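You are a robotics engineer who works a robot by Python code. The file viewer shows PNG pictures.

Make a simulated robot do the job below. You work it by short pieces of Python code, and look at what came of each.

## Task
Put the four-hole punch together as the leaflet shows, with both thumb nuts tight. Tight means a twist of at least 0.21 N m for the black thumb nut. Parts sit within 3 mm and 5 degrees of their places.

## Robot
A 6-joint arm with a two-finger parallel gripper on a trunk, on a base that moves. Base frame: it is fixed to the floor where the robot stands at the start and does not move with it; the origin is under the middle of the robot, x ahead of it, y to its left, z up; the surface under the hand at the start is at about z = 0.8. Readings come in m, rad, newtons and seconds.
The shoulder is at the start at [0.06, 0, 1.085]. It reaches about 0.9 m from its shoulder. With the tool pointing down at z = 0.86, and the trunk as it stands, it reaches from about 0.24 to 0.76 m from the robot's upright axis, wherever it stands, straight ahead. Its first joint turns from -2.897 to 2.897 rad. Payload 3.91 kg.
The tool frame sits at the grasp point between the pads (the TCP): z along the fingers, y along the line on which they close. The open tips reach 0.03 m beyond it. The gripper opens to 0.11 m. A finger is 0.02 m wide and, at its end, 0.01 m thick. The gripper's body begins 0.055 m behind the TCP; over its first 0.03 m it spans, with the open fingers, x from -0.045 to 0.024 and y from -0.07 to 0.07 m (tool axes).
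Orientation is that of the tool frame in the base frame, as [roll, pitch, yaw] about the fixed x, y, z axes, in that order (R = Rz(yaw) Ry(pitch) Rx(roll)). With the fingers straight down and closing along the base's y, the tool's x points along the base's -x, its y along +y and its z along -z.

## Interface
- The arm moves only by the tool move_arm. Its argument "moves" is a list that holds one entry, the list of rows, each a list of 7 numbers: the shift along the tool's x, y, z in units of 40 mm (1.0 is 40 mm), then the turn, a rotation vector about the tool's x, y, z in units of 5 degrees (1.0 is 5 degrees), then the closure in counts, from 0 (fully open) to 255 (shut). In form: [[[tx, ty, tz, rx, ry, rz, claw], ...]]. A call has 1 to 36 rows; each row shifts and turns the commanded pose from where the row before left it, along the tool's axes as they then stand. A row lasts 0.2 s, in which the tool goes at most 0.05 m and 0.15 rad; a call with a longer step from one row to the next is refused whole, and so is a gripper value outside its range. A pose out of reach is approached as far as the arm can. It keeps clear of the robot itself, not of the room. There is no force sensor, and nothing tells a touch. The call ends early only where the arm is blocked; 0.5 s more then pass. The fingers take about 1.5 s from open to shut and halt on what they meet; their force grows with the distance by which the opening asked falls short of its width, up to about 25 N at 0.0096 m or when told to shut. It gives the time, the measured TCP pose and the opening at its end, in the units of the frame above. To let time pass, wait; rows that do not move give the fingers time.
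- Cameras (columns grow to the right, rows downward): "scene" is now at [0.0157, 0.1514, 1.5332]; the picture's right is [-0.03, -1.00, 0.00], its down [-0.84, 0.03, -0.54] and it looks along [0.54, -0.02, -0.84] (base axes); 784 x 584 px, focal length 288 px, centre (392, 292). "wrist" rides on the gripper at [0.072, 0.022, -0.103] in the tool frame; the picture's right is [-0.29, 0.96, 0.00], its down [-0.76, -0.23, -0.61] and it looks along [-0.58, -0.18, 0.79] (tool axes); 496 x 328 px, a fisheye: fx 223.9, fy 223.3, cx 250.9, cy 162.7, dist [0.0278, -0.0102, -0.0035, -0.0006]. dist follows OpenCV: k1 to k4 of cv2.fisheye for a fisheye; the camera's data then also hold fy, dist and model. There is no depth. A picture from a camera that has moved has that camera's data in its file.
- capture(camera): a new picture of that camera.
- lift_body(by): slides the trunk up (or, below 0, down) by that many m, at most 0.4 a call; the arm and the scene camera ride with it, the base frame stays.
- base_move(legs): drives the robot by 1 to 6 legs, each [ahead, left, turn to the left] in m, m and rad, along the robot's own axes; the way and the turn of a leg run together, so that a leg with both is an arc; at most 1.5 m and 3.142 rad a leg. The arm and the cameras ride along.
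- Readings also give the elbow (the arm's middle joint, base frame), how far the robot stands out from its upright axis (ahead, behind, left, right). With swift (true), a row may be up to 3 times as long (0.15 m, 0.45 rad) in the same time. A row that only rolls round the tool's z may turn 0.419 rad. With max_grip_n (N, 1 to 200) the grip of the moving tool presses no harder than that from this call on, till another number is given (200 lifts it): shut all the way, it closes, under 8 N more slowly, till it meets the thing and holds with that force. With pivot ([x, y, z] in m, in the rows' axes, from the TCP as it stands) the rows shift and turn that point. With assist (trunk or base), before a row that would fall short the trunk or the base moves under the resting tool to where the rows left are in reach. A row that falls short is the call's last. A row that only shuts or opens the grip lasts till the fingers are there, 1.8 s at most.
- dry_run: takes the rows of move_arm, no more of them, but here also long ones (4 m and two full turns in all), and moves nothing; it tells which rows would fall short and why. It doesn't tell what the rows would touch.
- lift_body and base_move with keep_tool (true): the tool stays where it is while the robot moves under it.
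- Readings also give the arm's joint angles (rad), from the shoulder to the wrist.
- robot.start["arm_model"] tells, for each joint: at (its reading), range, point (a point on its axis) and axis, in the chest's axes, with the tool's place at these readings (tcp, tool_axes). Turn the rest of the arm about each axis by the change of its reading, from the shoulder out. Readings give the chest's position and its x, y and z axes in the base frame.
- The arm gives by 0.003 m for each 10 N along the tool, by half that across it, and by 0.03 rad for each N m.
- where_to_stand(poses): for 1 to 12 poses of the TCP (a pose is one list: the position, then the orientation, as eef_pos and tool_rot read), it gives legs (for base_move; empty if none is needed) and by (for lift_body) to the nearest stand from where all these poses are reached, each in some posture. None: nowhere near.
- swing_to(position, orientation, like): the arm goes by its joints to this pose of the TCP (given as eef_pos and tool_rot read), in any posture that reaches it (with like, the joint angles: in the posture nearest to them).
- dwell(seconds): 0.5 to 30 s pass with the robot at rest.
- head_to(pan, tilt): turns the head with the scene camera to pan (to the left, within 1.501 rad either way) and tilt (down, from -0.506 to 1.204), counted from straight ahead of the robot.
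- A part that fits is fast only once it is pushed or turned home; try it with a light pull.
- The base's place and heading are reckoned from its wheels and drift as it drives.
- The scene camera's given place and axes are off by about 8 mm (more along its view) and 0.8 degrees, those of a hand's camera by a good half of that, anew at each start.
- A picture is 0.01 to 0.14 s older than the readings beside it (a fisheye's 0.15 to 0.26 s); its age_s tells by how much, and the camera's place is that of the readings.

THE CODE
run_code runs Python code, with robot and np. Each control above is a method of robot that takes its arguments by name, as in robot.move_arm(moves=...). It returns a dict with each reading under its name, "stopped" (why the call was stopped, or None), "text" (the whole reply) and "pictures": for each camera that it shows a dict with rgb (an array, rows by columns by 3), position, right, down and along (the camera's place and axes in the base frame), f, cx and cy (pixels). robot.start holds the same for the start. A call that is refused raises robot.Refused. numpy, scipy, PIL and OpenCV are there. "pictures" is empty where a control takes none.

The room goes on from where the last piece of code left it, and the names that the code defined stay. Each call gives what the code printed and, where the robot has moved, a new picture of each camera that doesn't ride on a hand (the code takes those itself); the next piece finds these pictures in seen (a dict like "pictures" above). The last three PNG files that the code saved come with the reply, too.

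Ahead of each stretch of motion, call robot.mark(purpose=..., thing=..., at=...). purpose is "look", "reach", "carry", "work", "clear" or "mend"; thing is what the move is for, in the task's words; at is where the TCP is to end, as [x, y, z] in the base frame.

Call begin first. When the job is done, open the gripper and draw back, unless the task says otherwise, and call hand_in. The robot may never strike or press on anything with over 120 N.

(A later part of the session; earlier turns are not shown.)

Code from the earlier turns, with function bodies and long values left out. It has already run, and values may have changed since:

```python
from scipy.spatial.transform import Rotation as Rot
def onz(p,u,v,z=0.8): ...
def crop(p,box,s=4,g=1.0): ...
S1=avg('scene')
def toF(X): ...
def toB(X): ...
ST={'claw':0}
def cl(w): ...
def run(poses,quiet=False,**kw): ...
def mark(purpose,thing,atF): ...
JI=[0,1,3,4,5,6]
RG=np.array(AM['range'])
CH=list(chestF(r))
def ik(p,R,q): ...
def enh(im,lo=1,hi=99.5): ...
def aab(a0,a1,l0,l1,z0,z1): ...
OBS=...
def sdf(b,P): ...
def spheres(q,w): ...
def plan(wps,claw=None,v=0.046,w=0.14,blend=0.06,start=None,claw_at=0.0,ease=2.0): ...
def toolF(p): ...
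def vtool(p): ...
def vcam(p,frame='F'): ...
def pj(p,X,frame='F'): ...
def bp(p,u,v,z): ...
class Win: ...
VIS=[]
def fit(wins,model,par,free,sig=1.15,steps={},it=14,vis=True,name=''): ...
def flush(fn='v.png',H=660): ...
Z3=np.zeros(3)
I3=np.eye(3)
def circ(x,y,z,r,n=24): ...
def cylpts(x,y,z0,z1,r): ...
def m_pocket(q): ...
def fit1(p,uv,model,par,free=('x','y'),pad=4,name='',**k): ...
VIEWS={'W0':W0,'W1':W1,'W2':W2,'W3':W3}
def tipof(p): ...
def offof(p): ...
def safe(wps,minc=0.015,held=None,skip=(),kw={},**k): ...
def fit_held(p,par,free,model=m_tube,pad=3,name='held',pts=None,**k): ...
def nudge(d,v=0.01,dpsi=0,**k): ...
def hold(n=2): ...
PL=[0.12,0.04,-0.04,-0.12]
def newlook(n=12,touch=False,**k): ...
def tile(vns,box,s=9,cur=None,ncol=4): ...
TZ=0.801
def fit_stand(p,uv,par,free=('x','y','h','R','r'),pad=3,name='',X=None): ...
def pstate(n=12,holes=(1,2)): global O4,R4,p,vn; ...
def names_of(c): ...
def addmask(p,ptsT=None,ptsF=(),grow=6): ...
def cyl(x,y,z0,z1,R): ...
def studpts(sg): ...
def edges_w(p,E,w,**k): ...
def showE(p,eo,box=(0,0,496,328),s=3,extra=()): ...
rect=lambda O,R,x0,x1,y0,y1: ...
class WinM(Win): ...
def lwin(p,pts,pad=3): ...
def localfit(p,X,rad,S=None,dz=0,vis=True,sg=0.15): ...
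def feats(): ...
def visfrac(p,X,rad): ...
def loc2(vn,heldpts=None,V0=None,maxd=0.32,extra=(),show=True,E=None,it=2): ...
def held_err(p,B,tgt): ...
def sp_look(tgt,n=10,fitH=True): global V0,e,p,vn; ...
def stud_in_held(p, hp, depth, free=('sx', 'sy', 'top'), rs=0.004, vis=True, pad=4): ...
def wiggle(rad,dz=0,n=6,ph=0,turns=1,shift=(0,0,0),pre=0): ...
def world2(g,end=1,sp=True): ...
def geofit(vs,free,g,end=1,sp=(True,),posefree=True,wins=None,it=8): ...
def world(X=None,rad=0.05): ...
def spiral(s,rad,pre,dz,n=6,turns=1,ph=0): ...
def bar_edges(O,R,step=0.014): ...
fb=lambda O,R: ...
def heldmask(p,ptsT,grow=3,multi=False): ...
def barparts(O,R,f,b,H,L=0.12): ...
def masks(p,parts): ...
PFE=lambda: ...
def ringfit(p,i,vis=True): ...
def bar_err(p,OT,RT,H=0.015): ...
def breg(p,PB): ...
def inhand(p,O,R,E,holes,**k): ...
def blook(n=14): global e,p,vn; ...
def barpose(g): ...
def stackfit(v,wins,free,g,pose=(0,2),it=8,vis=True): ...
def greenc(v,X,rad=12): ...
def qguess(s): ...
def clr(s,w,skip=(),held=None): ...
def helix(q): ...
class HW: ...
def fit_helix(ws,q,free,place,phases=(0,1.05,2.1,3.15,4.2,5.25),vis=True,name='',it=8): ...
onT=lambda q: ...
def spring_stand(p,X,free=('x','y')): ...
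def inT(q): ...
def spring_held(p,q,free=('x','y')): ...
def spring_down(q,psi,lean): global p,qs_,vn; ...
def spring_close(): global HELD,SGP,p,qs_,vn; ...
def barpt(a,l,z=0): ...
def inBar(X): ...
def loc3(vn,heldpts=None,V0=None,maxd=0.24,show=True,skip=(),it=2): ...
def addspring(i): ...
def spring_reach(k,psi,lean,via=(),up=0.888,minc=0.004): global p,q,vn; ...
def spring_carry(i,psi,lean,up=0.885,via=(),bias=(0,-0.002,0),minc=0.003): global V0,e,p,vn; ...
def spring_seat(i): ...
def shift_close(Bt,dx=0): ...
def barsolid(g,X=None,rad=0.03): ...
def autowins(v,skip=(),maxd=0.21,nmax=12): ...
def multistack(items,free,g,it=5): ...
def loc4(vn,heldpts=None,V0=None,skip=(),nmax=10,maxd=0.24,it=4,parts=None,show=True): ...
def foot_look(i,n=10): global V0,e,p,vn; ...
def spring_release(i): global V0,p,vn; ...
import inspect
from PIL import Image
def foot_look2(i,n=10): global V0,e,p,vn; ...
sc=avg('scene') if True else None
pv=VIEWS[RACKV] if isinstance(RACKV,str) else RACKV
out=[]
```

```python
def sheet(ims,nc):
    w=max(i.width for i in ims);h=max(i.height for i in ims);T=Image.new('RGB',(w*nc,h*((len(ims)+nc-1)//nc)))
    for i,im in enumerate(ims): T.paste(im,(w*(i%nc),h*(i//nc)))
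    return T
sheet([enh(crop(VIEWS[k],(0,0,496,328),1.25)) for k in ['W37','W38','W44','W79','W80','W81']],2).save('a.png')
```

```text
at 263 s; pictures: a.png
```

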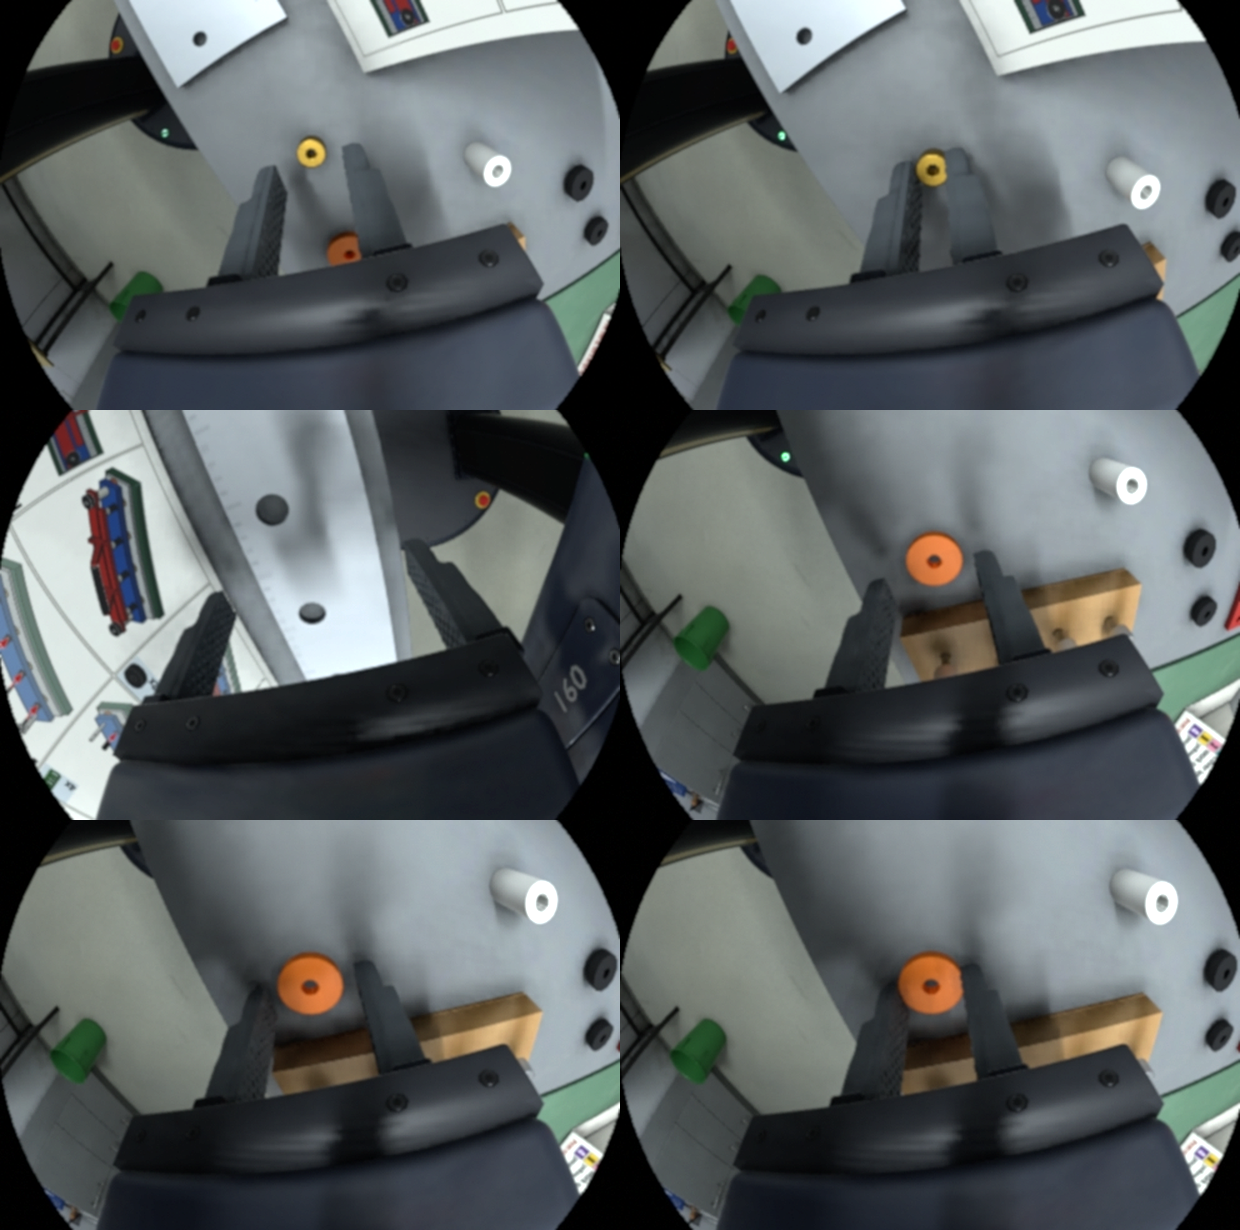

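```python
def S_(u,v,z,box=(490,250),s=6,p=None): return toF(onz(sc if p is None else p,box[0]+(u+0.5)/s-0.5,box[1]+(v+0.5)/s-0.5,z))
print('SL1',S_(291,668,TZ+0.036),'N1',S_(338,490,TZ+0.0124),'N2',S_(457,427,TZ+0.0124),'SL2',S_(119,63,TZ+0.036))
for z in (0.815,0.82,0.825): print(z,[S_(*u,z)[:2].round(4).tolist() for u in [(421,627),(527,625),(678,1006),(562,1009)]])
print('bottom',[S_(*u,TZ)[:2].round(4).tolist() for u in [(400,648),(537,1020)]])
for z in (0.82,): print('holes',[S_(*u,z)[:2].round(4).tolist() for u in [(492,677),(527,764),(561,853),(600,947)]])
for z in (0.845,0.85,0.855,0.86): print(z,[S_(*u,z)[:2].round(4).tolist() for u in [(520,658),(557,746),(593,837),(633,936)]])
W=lambda u,v,z: bp(pv,(u+0.5)/2.4-0.5,(v+0.5)/2.4-0.5,z)[:2].round(4).tolist()
print('bot',W(968,305,TZ),W(543,395,TZ))
for z in (0.815,0.82,0.825): print(z,W(1000,335,z),W(540,433,z),'holes',W(625,473,z),W(840,430,z),W(940,407,z))
sheet([enh(crop(VIEWS['W44'],(0,0,160,260),4)),enh(crop(pv,(220,130,420,230),4))],2).save('a.png')
print(OBS['rack'],CH[0])
```

```text
SL1 [ 0.3863 -0.3083  0.837 ] N1 [ 0.4832 -0.3718  0.8134] N2 [ 0.5158 -0.443   0.8134] SL2 [ 0.7358 -0.3185  0.837 ]
0.815 [[0.4114, -0.3873], [0.4109, -0.4376], [0.244, -0.4377], [0.2443, -0.3886]]
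0.82 [[0.4097, -0.3842], [0.4091, -0.4342], [0.2433, -0.4342], [0.2436, -0.3855]]
0.825 [[0.4079, -0.3811], [0.4073, -0.4308], [0.2426, -0.4308], [0.2429, -0.3824]]
bottom [[0.4064, -0.3824], [0.2424, -0.385]]
holes [[0.3849, -0.4086], [0.3448, -0.4095], [0.306, -0.4097], [0.2672, -0.4111]]
0.845 [[0.3851, -0.4081], [0.3454, -0.4092], [0.3066, -0.4094], [0.2668, -0.41]]
0.85 [[0.3834, -0.4047], [0.344, -0.4059], [0.3054, -0.4061], [0.2659, -0.4066]]
0.855 [[0.3817, -0.4013], [0.3425, -0.4025], [0.3043, -0.4027], [0.265, -0.4032]]
0.86 [[0.38, -0.398], [0.3411, -0.3991], [0.3031, -0.3993], [0.2641, -0.3998]]
bot [0.4254, -0.3974] [0.2563, -0.3991]
0.815 [0.4332, -0.404] [0.2543, -0.4055] holes [0.2796, -0.4336] [0.3651, -0.4337] [0.4096, -0.4339]
0.82 [0.4289, -0.3999] [0.2561, -0.4013] holes [0.2806, -0.4285] [0.3631, -0.4286] [0.4061, -0.4287]
0.825 [0.4246, -0.3957] [0.258, -0.3972] holes [0.2816, -0.4234] [0.3612, -0.4234] [0.4026, -0.4236]
(array([ 0.34  , -0.4225,  0.8425]), array([0.09  , 0.0375, 0.0425]), array([[1., 0., 0.],
       [0., 1., 0.],
       [0., 0., 1.]])) [ 0.1193 -0.0544  1.1447]
at 263 s; pictures: a.png
```

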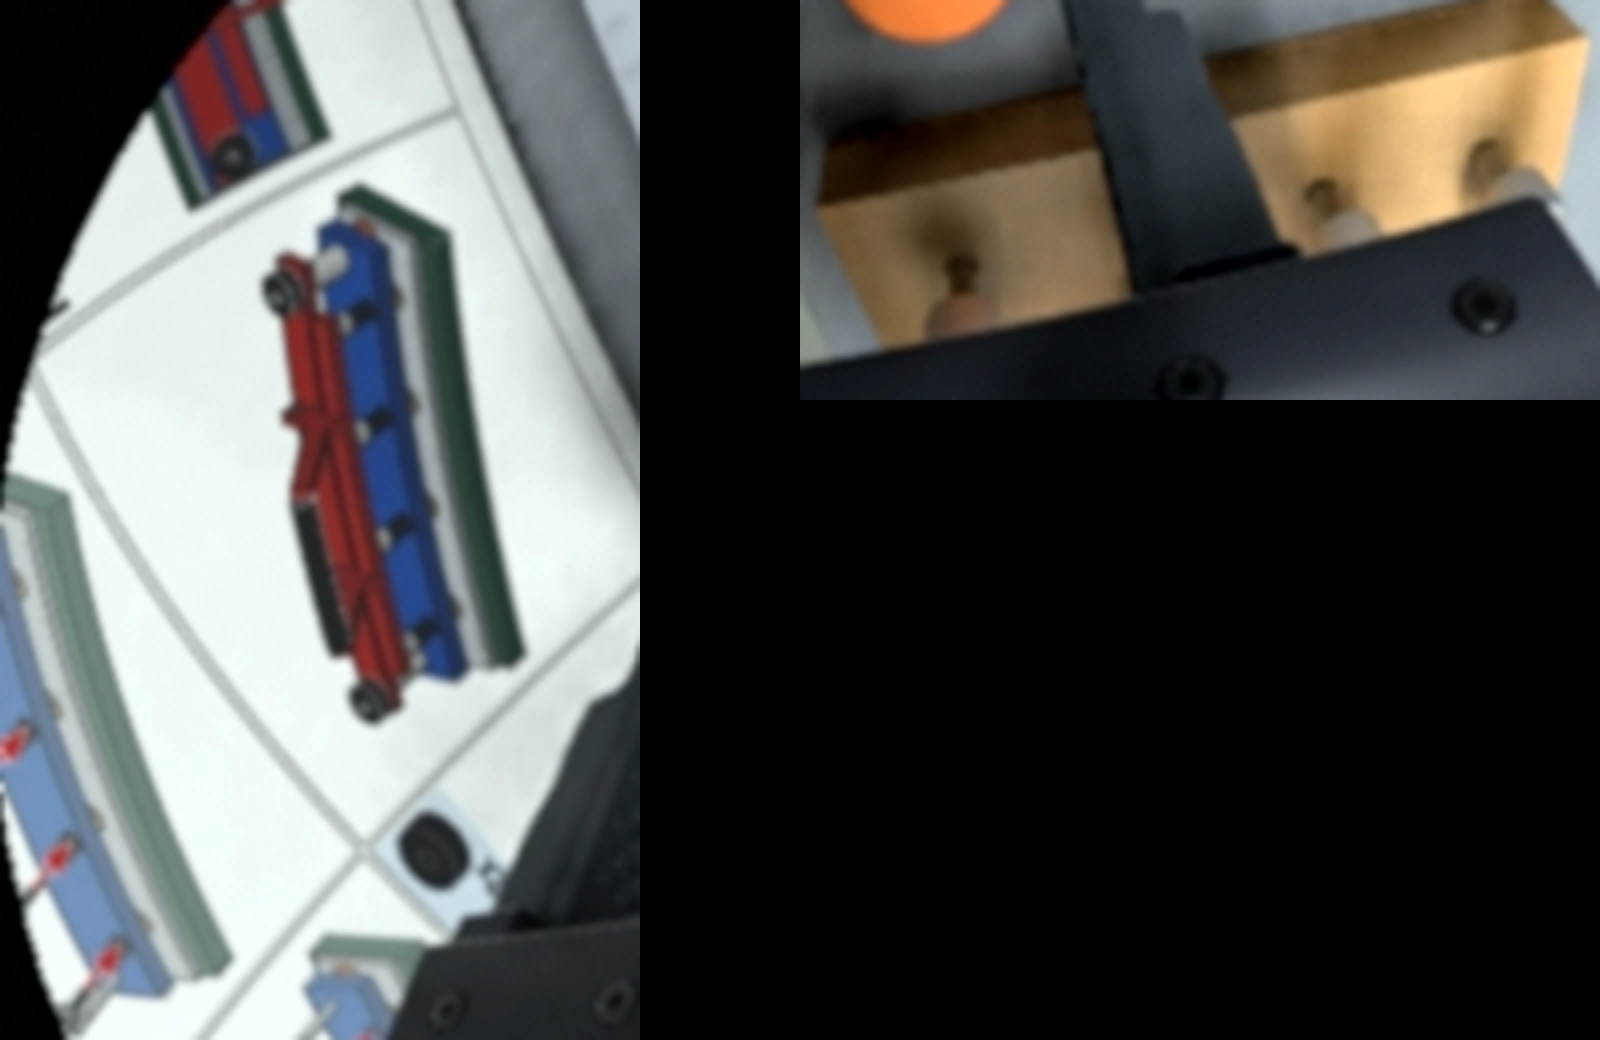

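```python
PU=[np.array([a,-0.4255,0.850]) for a in (0.403,0.3625,0.322,0.2815)]
OBS['rack']=aab(0.255,0.428,-0.452,-0.397,TZ,0.824)
for i,X in enumerate(PU): OBS['pu%d'%i]=aab(X[0]-0.01,X[0]+0.01,X[1]-0.01,X[1]+0.01,TZ,0.852)
OBS['SL1']=aab(0.392,0.412,-0.331,-0.311,TZ,0.838)
for k,b in OBS.items(): print(k,(b[0]).round(3),(b[1]).round(3))
for i in range(4):
    X=barpt(0,PL[i],0.022)
    for lean in (0,-8): print(i,lean,clr((*X,2.7,lean,0),0.03,skip=('spr%d'%i,))[:2])
def dry(wps,held=None,skip=(),start=None,q0=None,**k):
    poses,s=plan(wps,start=start,**k)
    q=np.array(ST['r']['joint angles']) if q0 is None else q0;worst={};emax=0;lim=9
    for i,(p_,R,cw) in enumerate(poses):
        q,e_=ik(p_,R,q);emax=max(emax,e_);lim=min(lim,np.minimum(q-RG[:,0],RG[:,1]-q)[JI].min())
        sp,P,Q=spheres(q,max(0.11*(1-cw/255),0.02))
        if held is not None: sp['held']=(P+held@Q.T,0.0)
        for kk,(X,rad) in sp.items():
            for o,b in OBS.items():
                if o in skip or (kk,o) in skip: continue
                d=sdf(b,X).min()-rad
                if d<worst.get((kk,o),(9,))[0]: worst[(kk,o)]=(d,i)
    ws=sorted(worst.items(),key=lambda x:x[1][0])
    print('rows',len(poses),'ik %.4f lim %.2f'%(emax,lim),', '.join('%s/%s %.0f@%d'%(k_[0],k_[1],v[0]*1000,v[1]) for k_,v in ws[:8]));return q
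s0=ST['s'].copy();print(s0)
wps=[(s0[0],s0[1]-0.004,0.94,70,-25,0),(0.665,-0.12,0.95,10,-3,0),(0.66,-0.33,0.95,0,0,0),(0.55,-0.42,0.94,0,0,0),(PU[0][0],PU[0][1],0.925,0,0,0),(PU[0][0],PU[0][1],0.872,0,0,0)]
dry(wps,claw=cl(0.036),claw_at=0.3,blend=[0.03,0.08,0.08,0.08,0.04])
```

```text
leaflet [ 0.427 -0.036  0.934] [0.152 0.215 0.003]
foot [ 0.447 -0.034  0.806] [0.1   0.214 0.006]
prop [ 0.504 -0.034  0.916] [0.11  0.128 0.003]
wall [0.905 0.    1.5  ] [0.095 2.    1.5  ]
mailer [0.68  0.536 0.935] [0.153 0.214 0.003]
mailerfoot [0.701 0.536 0.806] [0.099 0.214 0.006]
tray [0.39  0.47  0.815] [0.15  0.15  0.015]
handover [ 0.68  -0.86   0.938] [0.155 0.24  0.003]
studL [0.662 0.18  0.862] [0.004 0.004 0.052]
studR [ 0.675 -0.119  0.862] [0.004 0.004 0.052]
handle [ 0.69  -0.355  0.87 ] [0.015 0.085 0.02 ]
rack [ 0.342 -0.424  0.812] [0.086 0.027 0.011]
stack [0.656 0.03  0.826] [0.052 0.17  0.025]
spr3 [ 0.648 -0.09   0.862] [0.007 0.007 0.011]
spr2 [ 0.644 -0.01   0.862] [0.007 0.007 0.011]
spr1 [0.64  0.07  0.861] [0.007 0.007 0.011]
spr0 [0.637 0.15  0.861] [0.007 0.007 0.011]
pu0 [ 0.403 -0.426  0.826] [0.01  0.01  0.025]
pu1 [ 0.362 -0.426  0.826] [0.01  0.01  0.025]
pu2 [ 0.322 -0.426  0.826] [0.01  0.01  0.025]
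pu3 [ 0.282 -0.426  0.826] [0.01  0.01  0.025]
SL1 [ 0.402 -0.321  0.82 ] [0.01  0.01  0.018]
0 0 (np.float64(0.009489954727742833), [(np.float64(0.009489954727742833), 'fing', 'studL'), (np.float64(0.021352453860313057), 'fing', 'stack')])
0 -8 (np.float64(0.012537808502716269), [(np.float64(0.012537808502716269), 'fing', 'studL'), (np.float64(0.019960784426460564), 'fing', 'stack')])
1 0 (np.float64(0.02135243884712803), [(np.float64(0.02135243884712803), 'fing', 'stack'), (np.float64(0.04271655929999324), 'cam', 'leaflet')])
1 -8 (np.float64(0.01996053032452951), [(np.float64(0.01996053032452951), 'fing', 'stack'), (np.float64(0.028392493399370246), 'cam', 'prop')])
2 0 (np.float64(0.021352437230913533), [(np.float64(0.021352437230913533), 'fing', 'stack'), (np.float64(0.0459661013964046), 'cam', 'leaflet')])
2 -8 (np.float64(0.01996256685373867), [(np.float64(0.01996256685373867), 'fing', 'stack'), (np.float64(0.0320423817330881), 'cam', 'prop')])
3 0 (np.float64(0.008848673043891475), [(np.float64(0.008848673043891475), 'fing', 'studR'), (np.float64(0.021352437621264507), 'fing', 'stack')])
3 -8 (np.float64(0.012261532145959705), [(np.float64(0.012261532145959705), 'fing', 'studR'), (np.float64(0.01996186591230633), 'fing', 'stack')])
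[  0.6371   0.1519   0.8574  70.     -25.       0.    ]
rows 22 ik 0.0000 lim 0.98 fing/spr0 6@0, cam/leaflet 16@5, fing/stack 20@0, fing/pu0 22@21, fing/studL 22@0, fing/pu1 30@21, fing/studR 34@8, cam/prop 47@0
at 263 s; pictures: none, as the robot has not moved
```

```python
wps=[(s0[0],s0[1]-0.004,0.94,70,-18,0),(0.67,-0.12,0.95,15,0,0),(0.66,-0.33,0.95,0,0,0),(0.55,-0.42,0.94,0,0,0),(PU[0][0],PU[0][1],0.925,0,0,0),(PU[0][0],PU[0][1],0.870,0,0,0)]
mark('reach','punch',(PU[0][0],PU[0][1],0.87))
r=safe(wps,minc=0.005,claw=cl(0.036),claw_at=0.3,blend=[0.03,0.08,0.08,0.08,0.04]);run(hold(1),quiet=True)
vn=newlook(12);p=VIEWS[vn];print(vn,tipof(p),offof(p))
showE(p,[],(170,40,330,200),6,[circ(*X,0.009) for X in PU]).save('a.png');enh(crop(p,(0,0,496,328),2)).save('b.png')
```

```text
rows 22 ik 0.0000 lim 1.00 fing/spr0 5@0, fing/stack 20@0, fing/pu0 20@21, fing/studL 22@0
t 268.2 meas [ 0.4035 -0.4246  0.9006] err mm [0.5 0.9 0.6] rot err [0.15 0.06 0.09] open 0.0356 q [1.021, 0.89, 0.0, 1.637, 0.0, 0.62, -1.025]
W135 [ 0.4035 -0.4254  0.87  ] [0.0005 0.0001 0.    ]
at 269 s; pictures: scene, a.png, b.png
```

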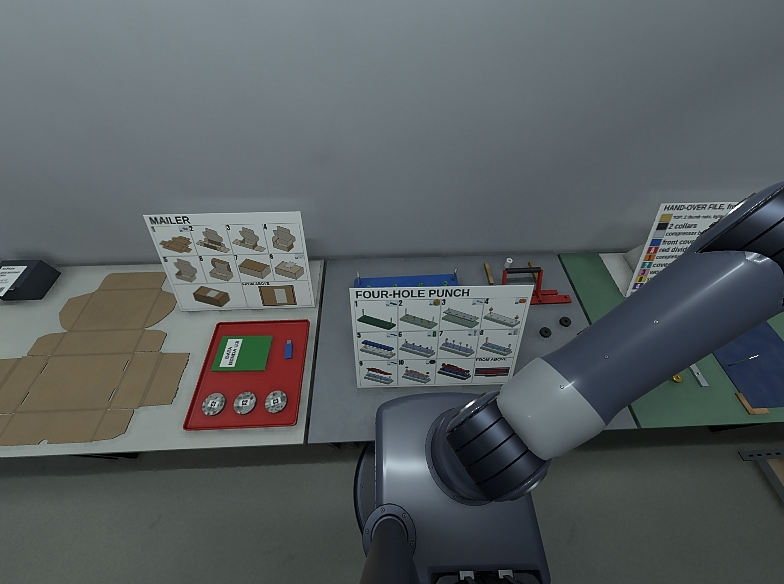

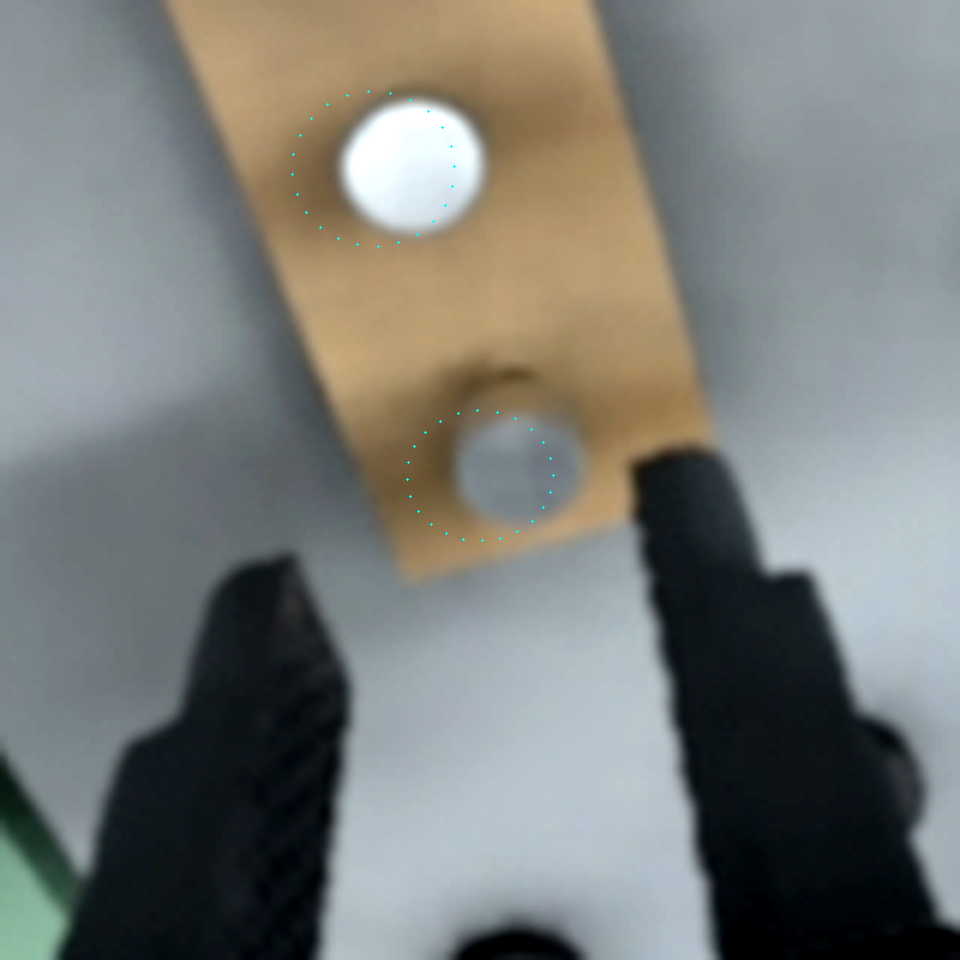

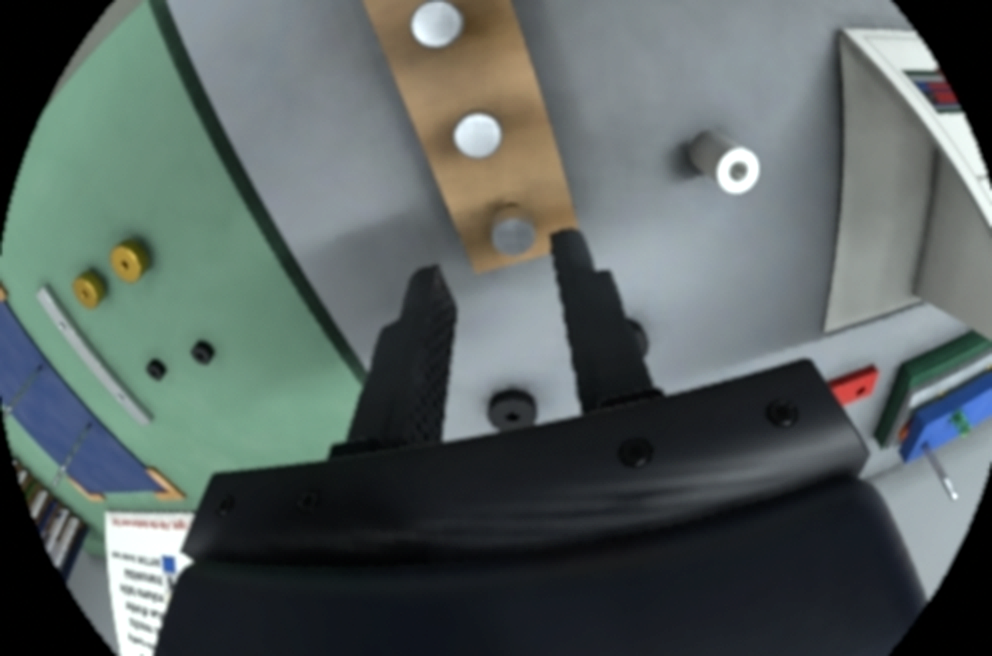

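```python
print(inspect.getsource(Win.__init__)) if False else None
def m_disc(q): return [(('c',q['x'],q['y'],q['z']-q['h'],q['z'],q['R']),[],Z3,I3)]
VIS.clear();HD=[]
for k,uv in enumerate([(256,117),(238.5,67),(218,11)]):
    X=bp(p,*uv,0.85);q=fit([Win(p,cylpts(X[0],X[1],0.84,0.85,0.008),pad=3)],m_disc,dict(x=X[0],y=X[1],z=0.85,h=0.008 if k==0 else 0.008,R=0.008),['x','y','R'],name='head%d'%k);HD.append(q)
o,_=vcam(p);print('cam',o)
qs=fit_stand(p,(369,85),dict(h=0.036,R=0.0098,r=0.0042),free=('x','y','R','r'),name='SL1')
qs=fit_stand(p,(369,85),dict(h=0.036,R=0.0098,r=0.0042),free=('x','y','R','r','h'),name='SL1')
W2_=lambda u,v,z: bp(p,170+(u+0.5)/6-0.5,40+(v+0.5)/6-0.5,z)[:2].round(4).tolist()
for z in (0.82,0.823,0.826): print(z,'corner',W2_(407,582,z),'edge',W2_(715,440,z),W2_(592,0,z),W2_(167,0,z),'hole rim',W2_(510,372,z))
flush('a.png') if 'flush' in globals() else None
```

```text
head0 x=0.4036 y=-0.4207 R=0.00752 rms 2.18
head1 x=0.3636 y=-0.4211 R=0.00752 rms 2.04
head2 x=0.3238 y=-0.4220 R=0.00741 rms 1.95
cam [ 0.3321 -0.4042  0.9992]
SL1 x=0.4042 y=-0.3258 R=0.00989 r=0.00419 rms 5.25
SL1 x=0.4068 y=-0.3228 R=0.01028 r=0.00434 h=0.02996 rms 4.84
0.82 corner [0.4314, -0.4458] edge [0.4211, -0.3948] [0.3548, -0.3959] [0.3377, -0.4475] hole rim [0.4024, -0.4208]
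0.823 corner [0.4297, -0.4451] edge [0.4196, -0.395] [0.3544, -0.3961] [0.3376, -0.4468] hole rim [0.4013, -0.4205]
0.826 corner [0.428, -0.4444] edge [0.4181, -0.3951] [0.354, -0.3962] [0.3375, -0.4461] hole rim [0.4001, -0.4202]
at 269 s; pictures: a.png
```

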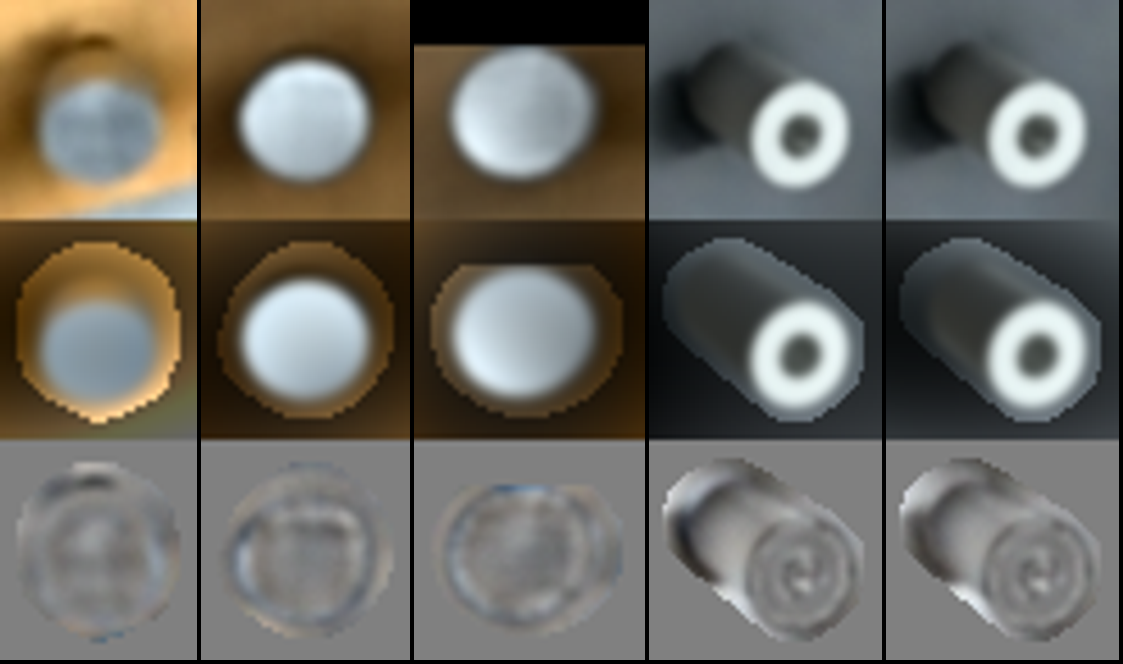

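```python
for k in range(3): PU[k]=np.array([HD[k]['x'],HD[k]['y'],0.85])
PU[3]=2*PU[2]-PU[1]
for i,X in enumerate(PU): OBS['pu%d'%i]=aab(X[0]-0.0075,X[0]+0.0075,X[1]-0.0075,X[1]+0.0075,TZ,0.851)
VA=p
tg=PU[0]+[0,0.0004,-0.0095]-offof(p)
r=safe([(*tg,0,0,0)],minc=0.002,v=0.016,claw=cl(0.028),claw_at=0.0);run(hold(1),quiet=True)
vn=newlook(12);p=VIEWS[vn];print(vn,tipof(p),offof(p))
VIS.clear()
for k in range(2):
    X=PU[k];q=fit([Win(p,cylpts(X[0],X[1],0.84,0.85,0.008),pad=3)],m_disc,dict(x=X[0],y=X[1],z=0.85,h=0.008,R=0.0075),['x','y','R'],name='head%d'%k)
showE(p,[],(190,20,320,170),7,[circ(*X,0.0075) for X in PU]).save('a.png');flush('b.png')
```

```text
rows 4 ik 0.0000 lim 1.01 fing/pu0 6@2, fing/rack 16@3, fing/pu1 23@3, fing/pu2 62@3
t 270.1 meas [ 0.4048 -0.4208  0.8724] err mm [ 1.7 -0.4  1.9] rot err [0.32 0.11 0.09] open 0.0281 q [1.014, 0.958, 0.0, 1.63, 0.0, 0.56, -1.018]
W136 [ 0.4038 -0.4211  0.8417] [ 0.0006 -0.0006  0.0013]
head0 x=0.4008 y=-0.4192 R=0.00778 rms 2.35
head1 x=0.3634 y=-0.4212 R=0.00705 rms 4.15
at 271 s; pictures: scene, a.png, b.png
```

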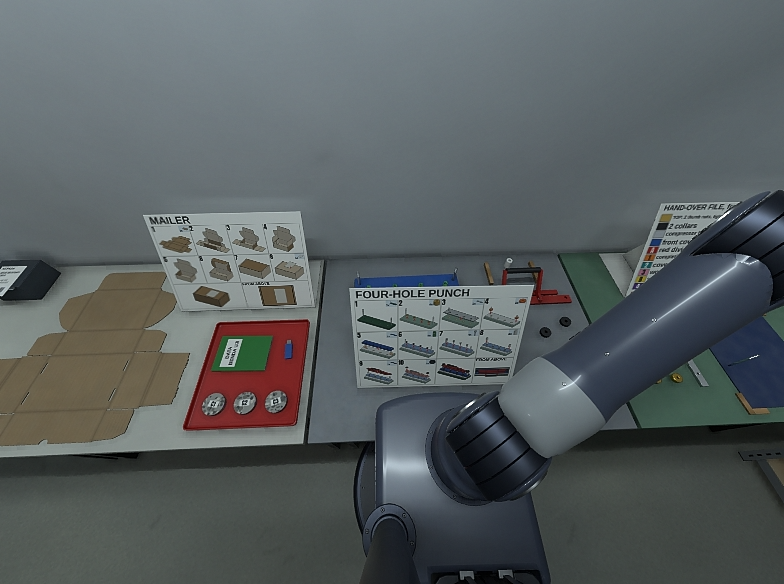

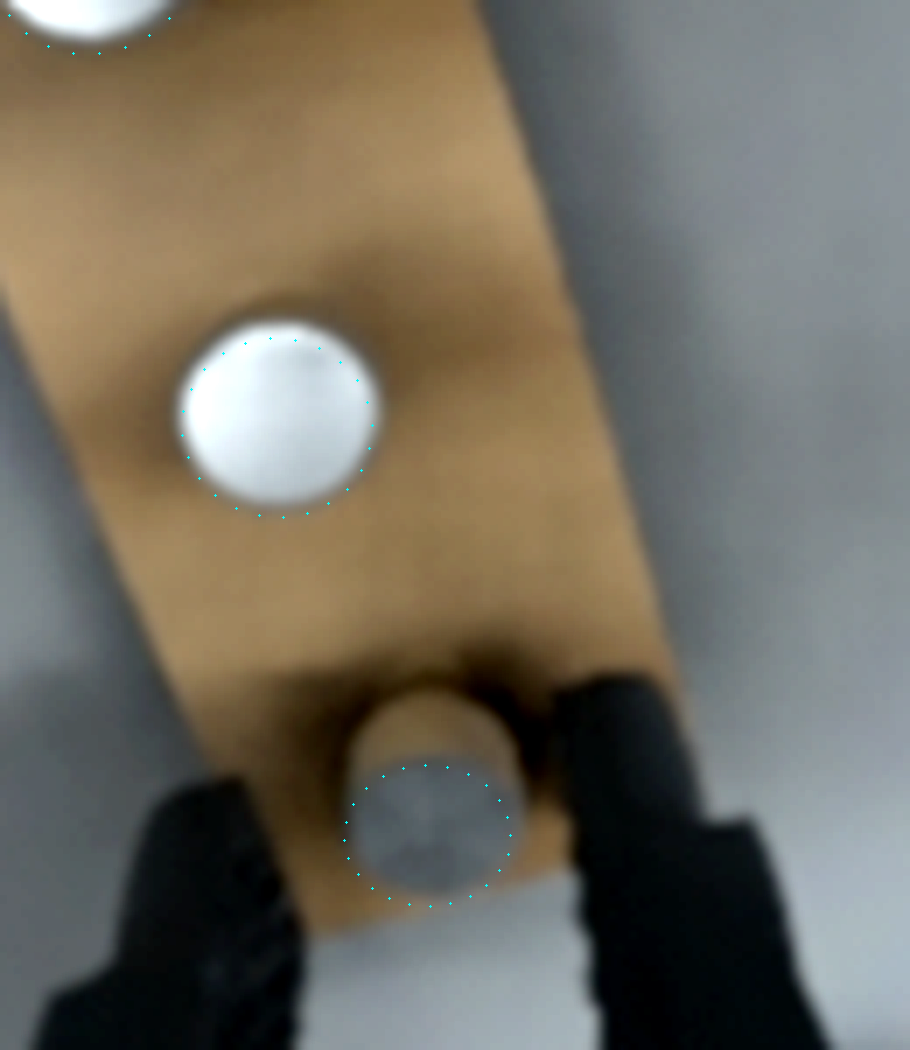

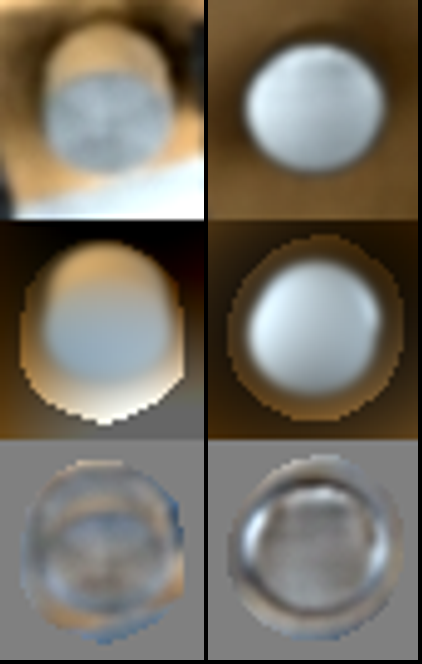

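```python
VIS.clear()
X=bp(p,190+435.5/7-0.5,20+824/7-0.5,0.85);print(X)
q0_=fit([Win(p,cylpts(X[0],X[1],0.838,0.85,0.008),pad=3)],m_disc,dict(x=X[0],y=X[1],z=0.85,h=0.012,R=0.0078),['x','y','R','h'],name='head0')
X=bp(p,190+280.5/7-0.5,20+411/7-0.5,0.85);print(X)
q1_=fit([Win(p,cylpts(X[0],X[1],0.848,0.85,0.008),pad=3)],m_disc,dict(x=X[0],y=X[1],z=0.85,h=0.00001,R=0.0078),['x','y','R'],name='head1')
X=PU[1];q1a=fit([Win(VA,cylpts(X[0],X[1],0.848,0.85,0.008),pad=3)],m_disc,dict(x=X[0],y=X[1],z=0.85,h=0.00001,R=0.0078),['x','y','R'],name='head1 far')
X=PU[2];q2a=fit([Win(VA,cylpts(X[0],X[1],0.848,0.85,0.008),pad=3)],m_disc,dict(x=X[0],y=X[1],z=0.85,h=0.00001,R=0.0078),['x','y','R'],name='head2 far')
X=PU[0];q0a=fit([Win(VA,cylpts(X[0],X[1],0.838,0.85,0.008),pad=3)],m_disc,dict(x=X[0],y=X[1],z=0.85,h=0.012,R=0.0078),['x','y','R'],name='head0 far')
P,Q=vtool(p);print('head top in tool',Q.T@(np.array([q0_['x'],q0_['y'],0.85])-P))
flush('b.png')
```

```text
[ 0.4024 -0.4196  0.85  ]
head0 x=0.4030 y=-0.4198 R=0.00779 h=0.01181 rms 2.66
[ 0.3623 -0.4204  0.85  ]
head1 x=0.3627 y=-0.4205 R=0.00760 rms 2.72
head1 far x=0.3637 y=-0.4212 R=0.00760 rms 2.33
head2 far x=0.3239 y=-0.4219 R=0.00752 rms 2.24
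head0 far x=0.4038 y=-0.4207 R=0.00750 rms 2.30
head top in tool [0.0007 0.0013 0.0218]
at 271 s; pictures: b.png
```

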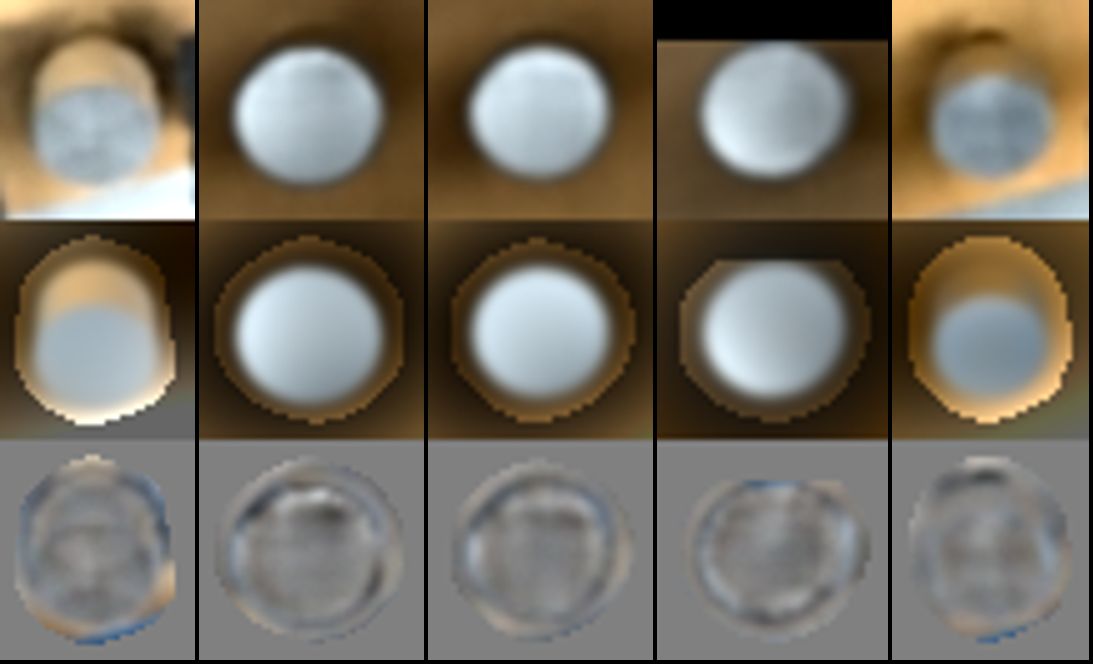

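```python
nudge([-0.0005,0.0017,-0.003],quiet=True)
r=run([(ST['p'],ST['R'],255)],max_grip_n=200);run(hold(1),quiet=True)
vn=newlook(12);p=VIEWS[vn];print(vn,tipof(p),offof(p))
VIS.clear()
qh=fit_held(p,dict(x=0.0003,y=-0.0004,z=0.019,h=0.012,R=0.0076),['x','y','z'],model=m_disc,pts=cylpts(0.0003,-0.0004,0.019,0.031,0.0076))
showE(p,[],(190,20,320,170),7,[]).save('a.png');flush('b.png')
```

```text
t 271.9 meas [ 0.4037 -0.4204  0.8693] err mm [ 1.1 -1.6  1.8] rot err [0.32 0.23 0.09] open 0.0144 q [1.016, 0.965, 0.0, 1.634, 0.0, 0.552, -1.018]
W137 [ 0.4039 -0.4204  0.8379] [ 0.0013 -0.0016  0.0004]
held x=-0.00071 y=-0.00097 z=0.01922 rms 1.78
at 272 s; pictures: scene, a.png, b.png
```

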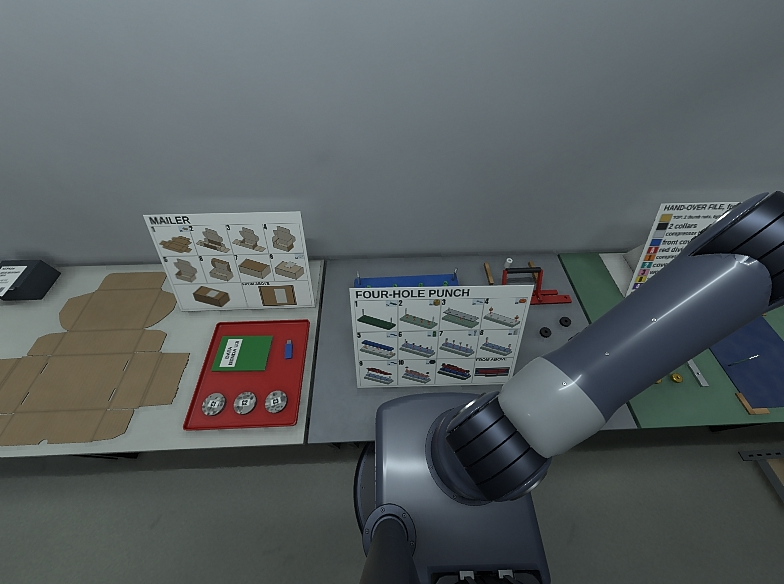

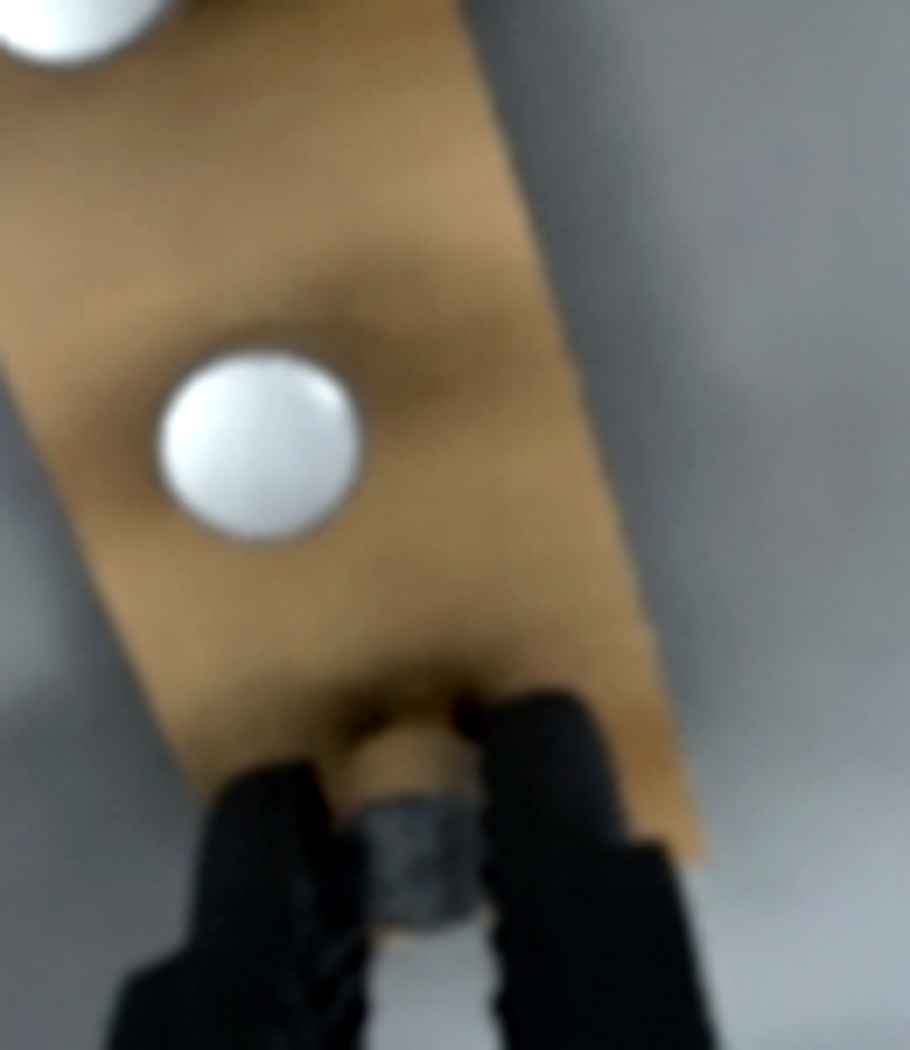

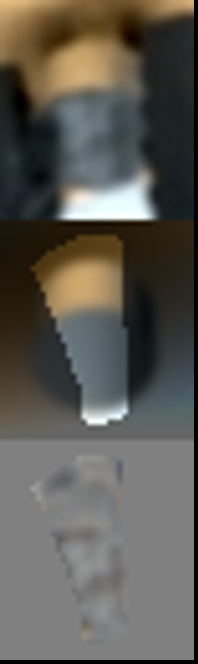

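```python
mark('carry','punch',barpt(0,PL[3],0.09))
s0=ST['s'].copy();s0[:2]+=[0.0003,-0.0005]
p1,s1=plan([(s0[0],s0[1],s0[2]+0.028,0,0,0)],v=0.009,ease=0)
p2,s2=plan([(s0[0],s0[1],0.915,0,0,0)],start=s1,v=0.03,ease=0)
r=run(p1+p2+p2[-1:]);ST['s']=s2
vn=newlook(16);p=VIEWS[vn];print(vn,tipof(p),offof(p))
showE(p,[],(215,85,290,160),13,[]).save('a.png')
```

```text
t 274.0 meas [ 0.4045 -0.4193  0.9474] err mm [ 1.6 -0.1  2.4] rot err [0.32 0.23 0.09] open 0.0144 q [1.014, 0.775, 0.0, 1.655, 0.0, 0.721, -1.018]
W138 [ 0.4039 -0.4197  0.9173] [ 0.001  -0.0005  0.0023]
at 274 s; pictures: scene, a.png
```

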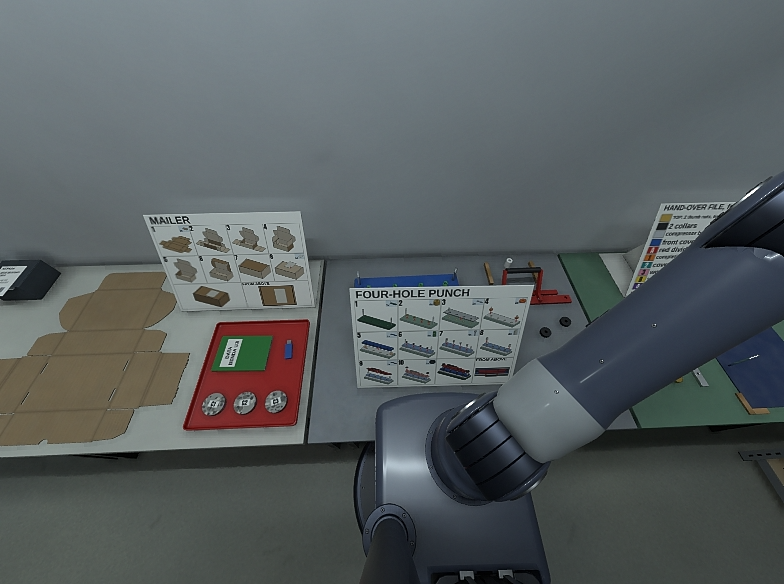

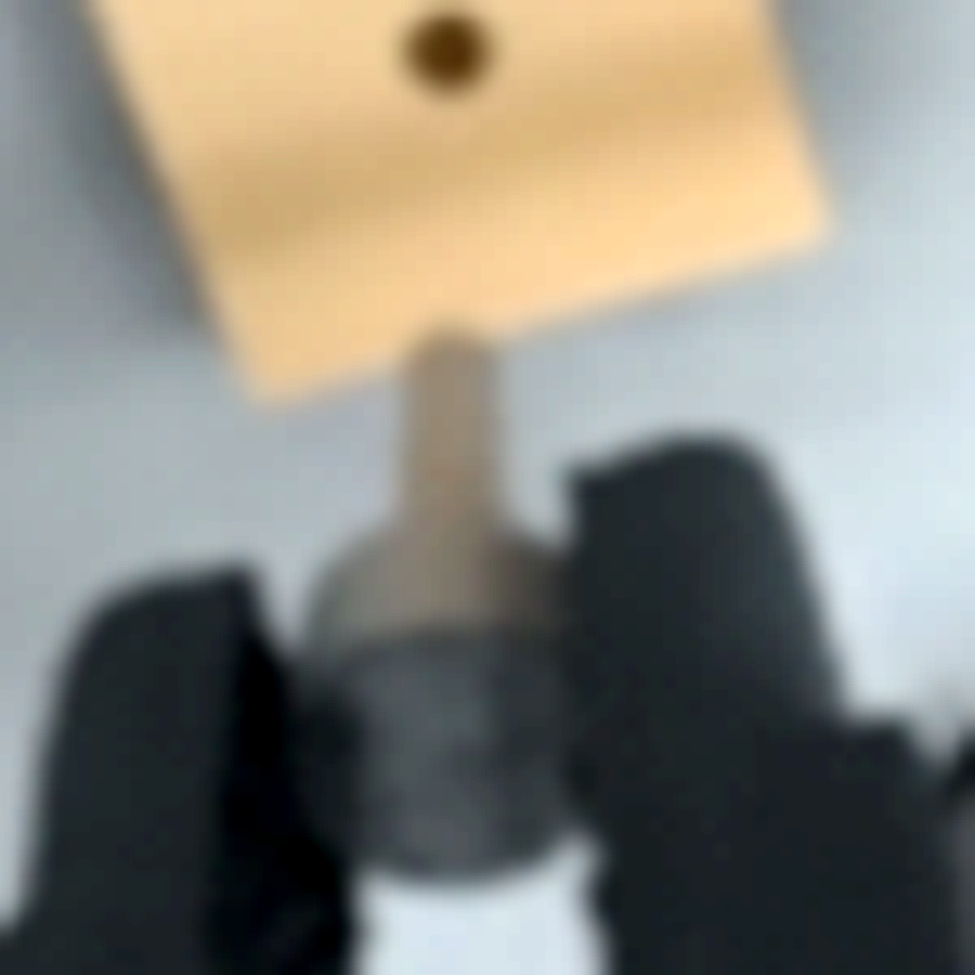

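```python
def m_punch(q): return [(('c',q['x'],q['y'],q['z']-q['h'],q['z'],q['R']),[],Z3,I3),(('c',q['x'],q['y'],q['z']-q['L'],q['z']-q['h'],q['r']),[],Z3,I3)]
def ppts(q): return np.vstack([cylpts(q['x'],q['y'],q['z'],q['z']+q['h'],q['R']),cylpts(q['x'],q['y'],q['z'],q['z']+q['L'],q['r'])])
def ptip(q):
    Rr=Rot.from_euler('y',-q.get('lean',0),degrees=True).as_matrix()@Rot.from_euler('x',q.get('roll',0),degrees=True).as_matrix()
    return np.array([q['x'],q['y'],q['z']])+Rr@[0,0,q['L']]
VIS.clear()
qp=dict(x=-0.0007,y=-0.0006,z=0.0192,h=0.012,R=0.0076,r=0.003,L=0.048,lean=0,roll=0)
q1=fit_held(p,qp,['x','y','L','r','h','R'],model=m_punch,pts=ppts(qp),pad=3);print(ptip(q1))
q2=fit_held(p,q1,['x','y','L','r','h','R','roll'],model=m_punch,pts=ppts(qp),pad=3);print(ptip(q2))
# tip alone
tp=dict(q2);q3=fit_held(p,tp,['y','L','r'],model=m_punch,pts=cylpts(q2['x'],q2['y'],q2['z']+0.03,q2['z']+q2['L'],0.003),pad=3);print(ptip(q3))
hq=fit1(p,(249,88.5),m_pocket,dict(z=0.824,R=0.0035,r=0.0035,h=0.02,d=0.02),free=('x','y','R')) if False else None
print('rack hole',bp(p,215+449/13-0.5,85+53/13-0.5,0.824))
flush('b.png')
```

```text
held x=-0.00066 y=-0.00074 L=0.03756 r=0.00527 h=0.01076 R=0.00773 rms 1.82
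[-0.0007 -0.0007  0.0568]
held x=-0.00065 y=-0.00083 L=0.03767 r=0.00524 h=0.01076 R=0.00773 roll=-0.3835 rms 1.81
[-0.0007 -0.0006  0.0569]
held y=-0.00067 L=0.04227 r=0.00349 rms 1.23
[-0.0007 -0.0004  0.0615]
rack hole [ 0.4038 -0.4201  0.824 ]
at 274 s; pictures: b.png
```

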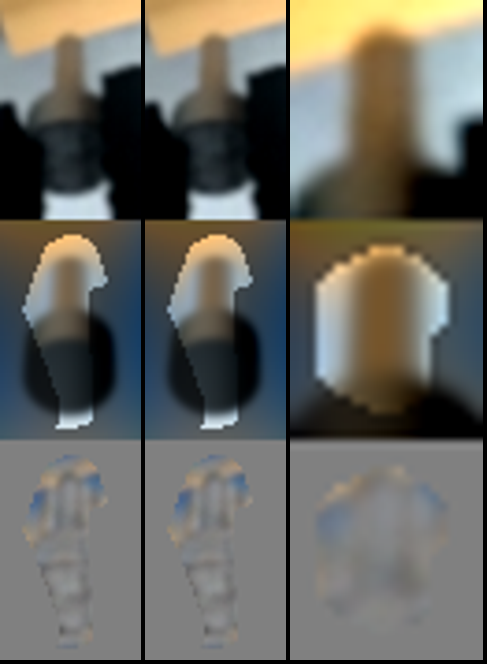

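```python
im=p['rgb'].astype(float)
def tpj(X): return pj(p,np.atleast_2d(X),frame='T')
lum=im.mean(2)
for row in range(108,124,1):
    pr=im[row,241:259,2];print(row,pr.round(0).astype(int).tolist())
print('col', im[104:116,248:251].mean(1).round(0).tolist())
for L in (0.044,0.046,0.048,0.05):
    u=tpj(circ(-0.0007,-0.0006,0.0192+L,0.003));print(L,u.min(0).round(2),u.max(0).round(2))
for z in (0.05,0.055,0.06): 
    u=tpj(circ(-0.0007,-0.0006,z,0.003));print(z,u.min(0).round(2),u.max(0).round(2),u.mean(0).round(2))
```

```text
108 [54, 55, 55, 55, 56, 57, 57, 57, 57, 57, 58, 59, 59, 61, 61, 63, 64, 64]
109 [55, 55, 55, 56, 56, 57, 56, 54, 53, 54, 57, 59, 61, 62, 63, 63, 64, 65]
110 [55, 54, 55, 56, 56, 55, 52, 48, 48, 49, 53, 57, 61, 63, 64, 64, 64, 66]
111 [56, 56, 57, 58, 56, 51, 46, 43, 43, 44, 47, 52, 58, 63, 65, 67, 67, 68]
112 [58, 58, 60, 60, 56, 49, 43, 41, 42, 43, 44, 49, 57, 64, 67, 69, 70, 70]
113 [60, 61, 61, 61, 56, 48, 43, 42, 43, 44, 45, 49, 58, 65, 69, 70, 71, 71]
114 [62, 63, 63, 62, 57, 49, 44, 43, 43, 44, 46, 50, 58, 65, 69, 70, 71, 71]
115 [63, 65, 65, 65, 59, 51, 45, 43, 43, 44, 46, 50, 58, 65, 69, 71, 72, 72]
116 [66, 67, 68, 66, 60, 51, 45, 43, 43, 44, 45, 49, 57, 65, 69, 71, 72, 73]
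117 [67, 68, 68, 66, 60, 50, 45, 42, 43, 43, 44, 48, 56, 64, 69, 71, 72, 74]
118 [68, 68, 68, 66, 59, 50, 44, 42, 42, 43, 44, 48, 56, 64, 69, 72, 73, 74]
119 [69, 69, 68, 65, 58, 49, 43, 42, 42, 43, 43, 48, 56, 64, 70, 72, 72, 71]
120 [70, 69, 69, 66, 58, 47, 42, 41, 41, 42, 42, 46, 55, 64, 70, 71, 68, 62]
121 [71, 70, 70, 66, 57, 48, 42, 40, 40, 40, 41, 45, 54, 63, 69, 70, 64, 51]
122 [71, 71, 70, 67, 58, 47, 42, 41, 40, 40, 40, 44, 52, 62, 69, 70, 64, 47]
123 [71, 72, 71, 66, 57, 47, 42, 41, 40, 39, 40, 43, 50, 60, 68, 70, 65, 48]
col [[92.0, 75.0, 55.0], [93.0, 76.0, 56.0], [93.0, 77.0, 57.0], [93.0, 77.0, 57.0], [91.0, 76.0, 57.0], [84.0, 72.0, 54.0], [73.0, 63.0, 48.0], [62.0, 54.0, 43.0], [57.0, 50.0, 42.0], [56.0, 50.0, 43.0], [56.0, 50.0, 43.0], [56.0, 50.0, 43.0]]
0.044 [245.82 109.68] [253.4  116.49]
0.046 [245.87 108.66] [253.37 115.42]
0.048 [245.91 107.66] [253.34 114.37]
0.05 [245.95 106.68] [253.31 113.33]
0.05 [245.51 116.98] [253.6  124.15] [249.55 120.58]
0.055 [245.63 114.1 ] [253.52 121.13] [249.57 117.63]
0.06 [245.75 111.36] [253.44 118.26] [249.59 114.82]
at 274 s; pictures: none, as the robot has not moved
```

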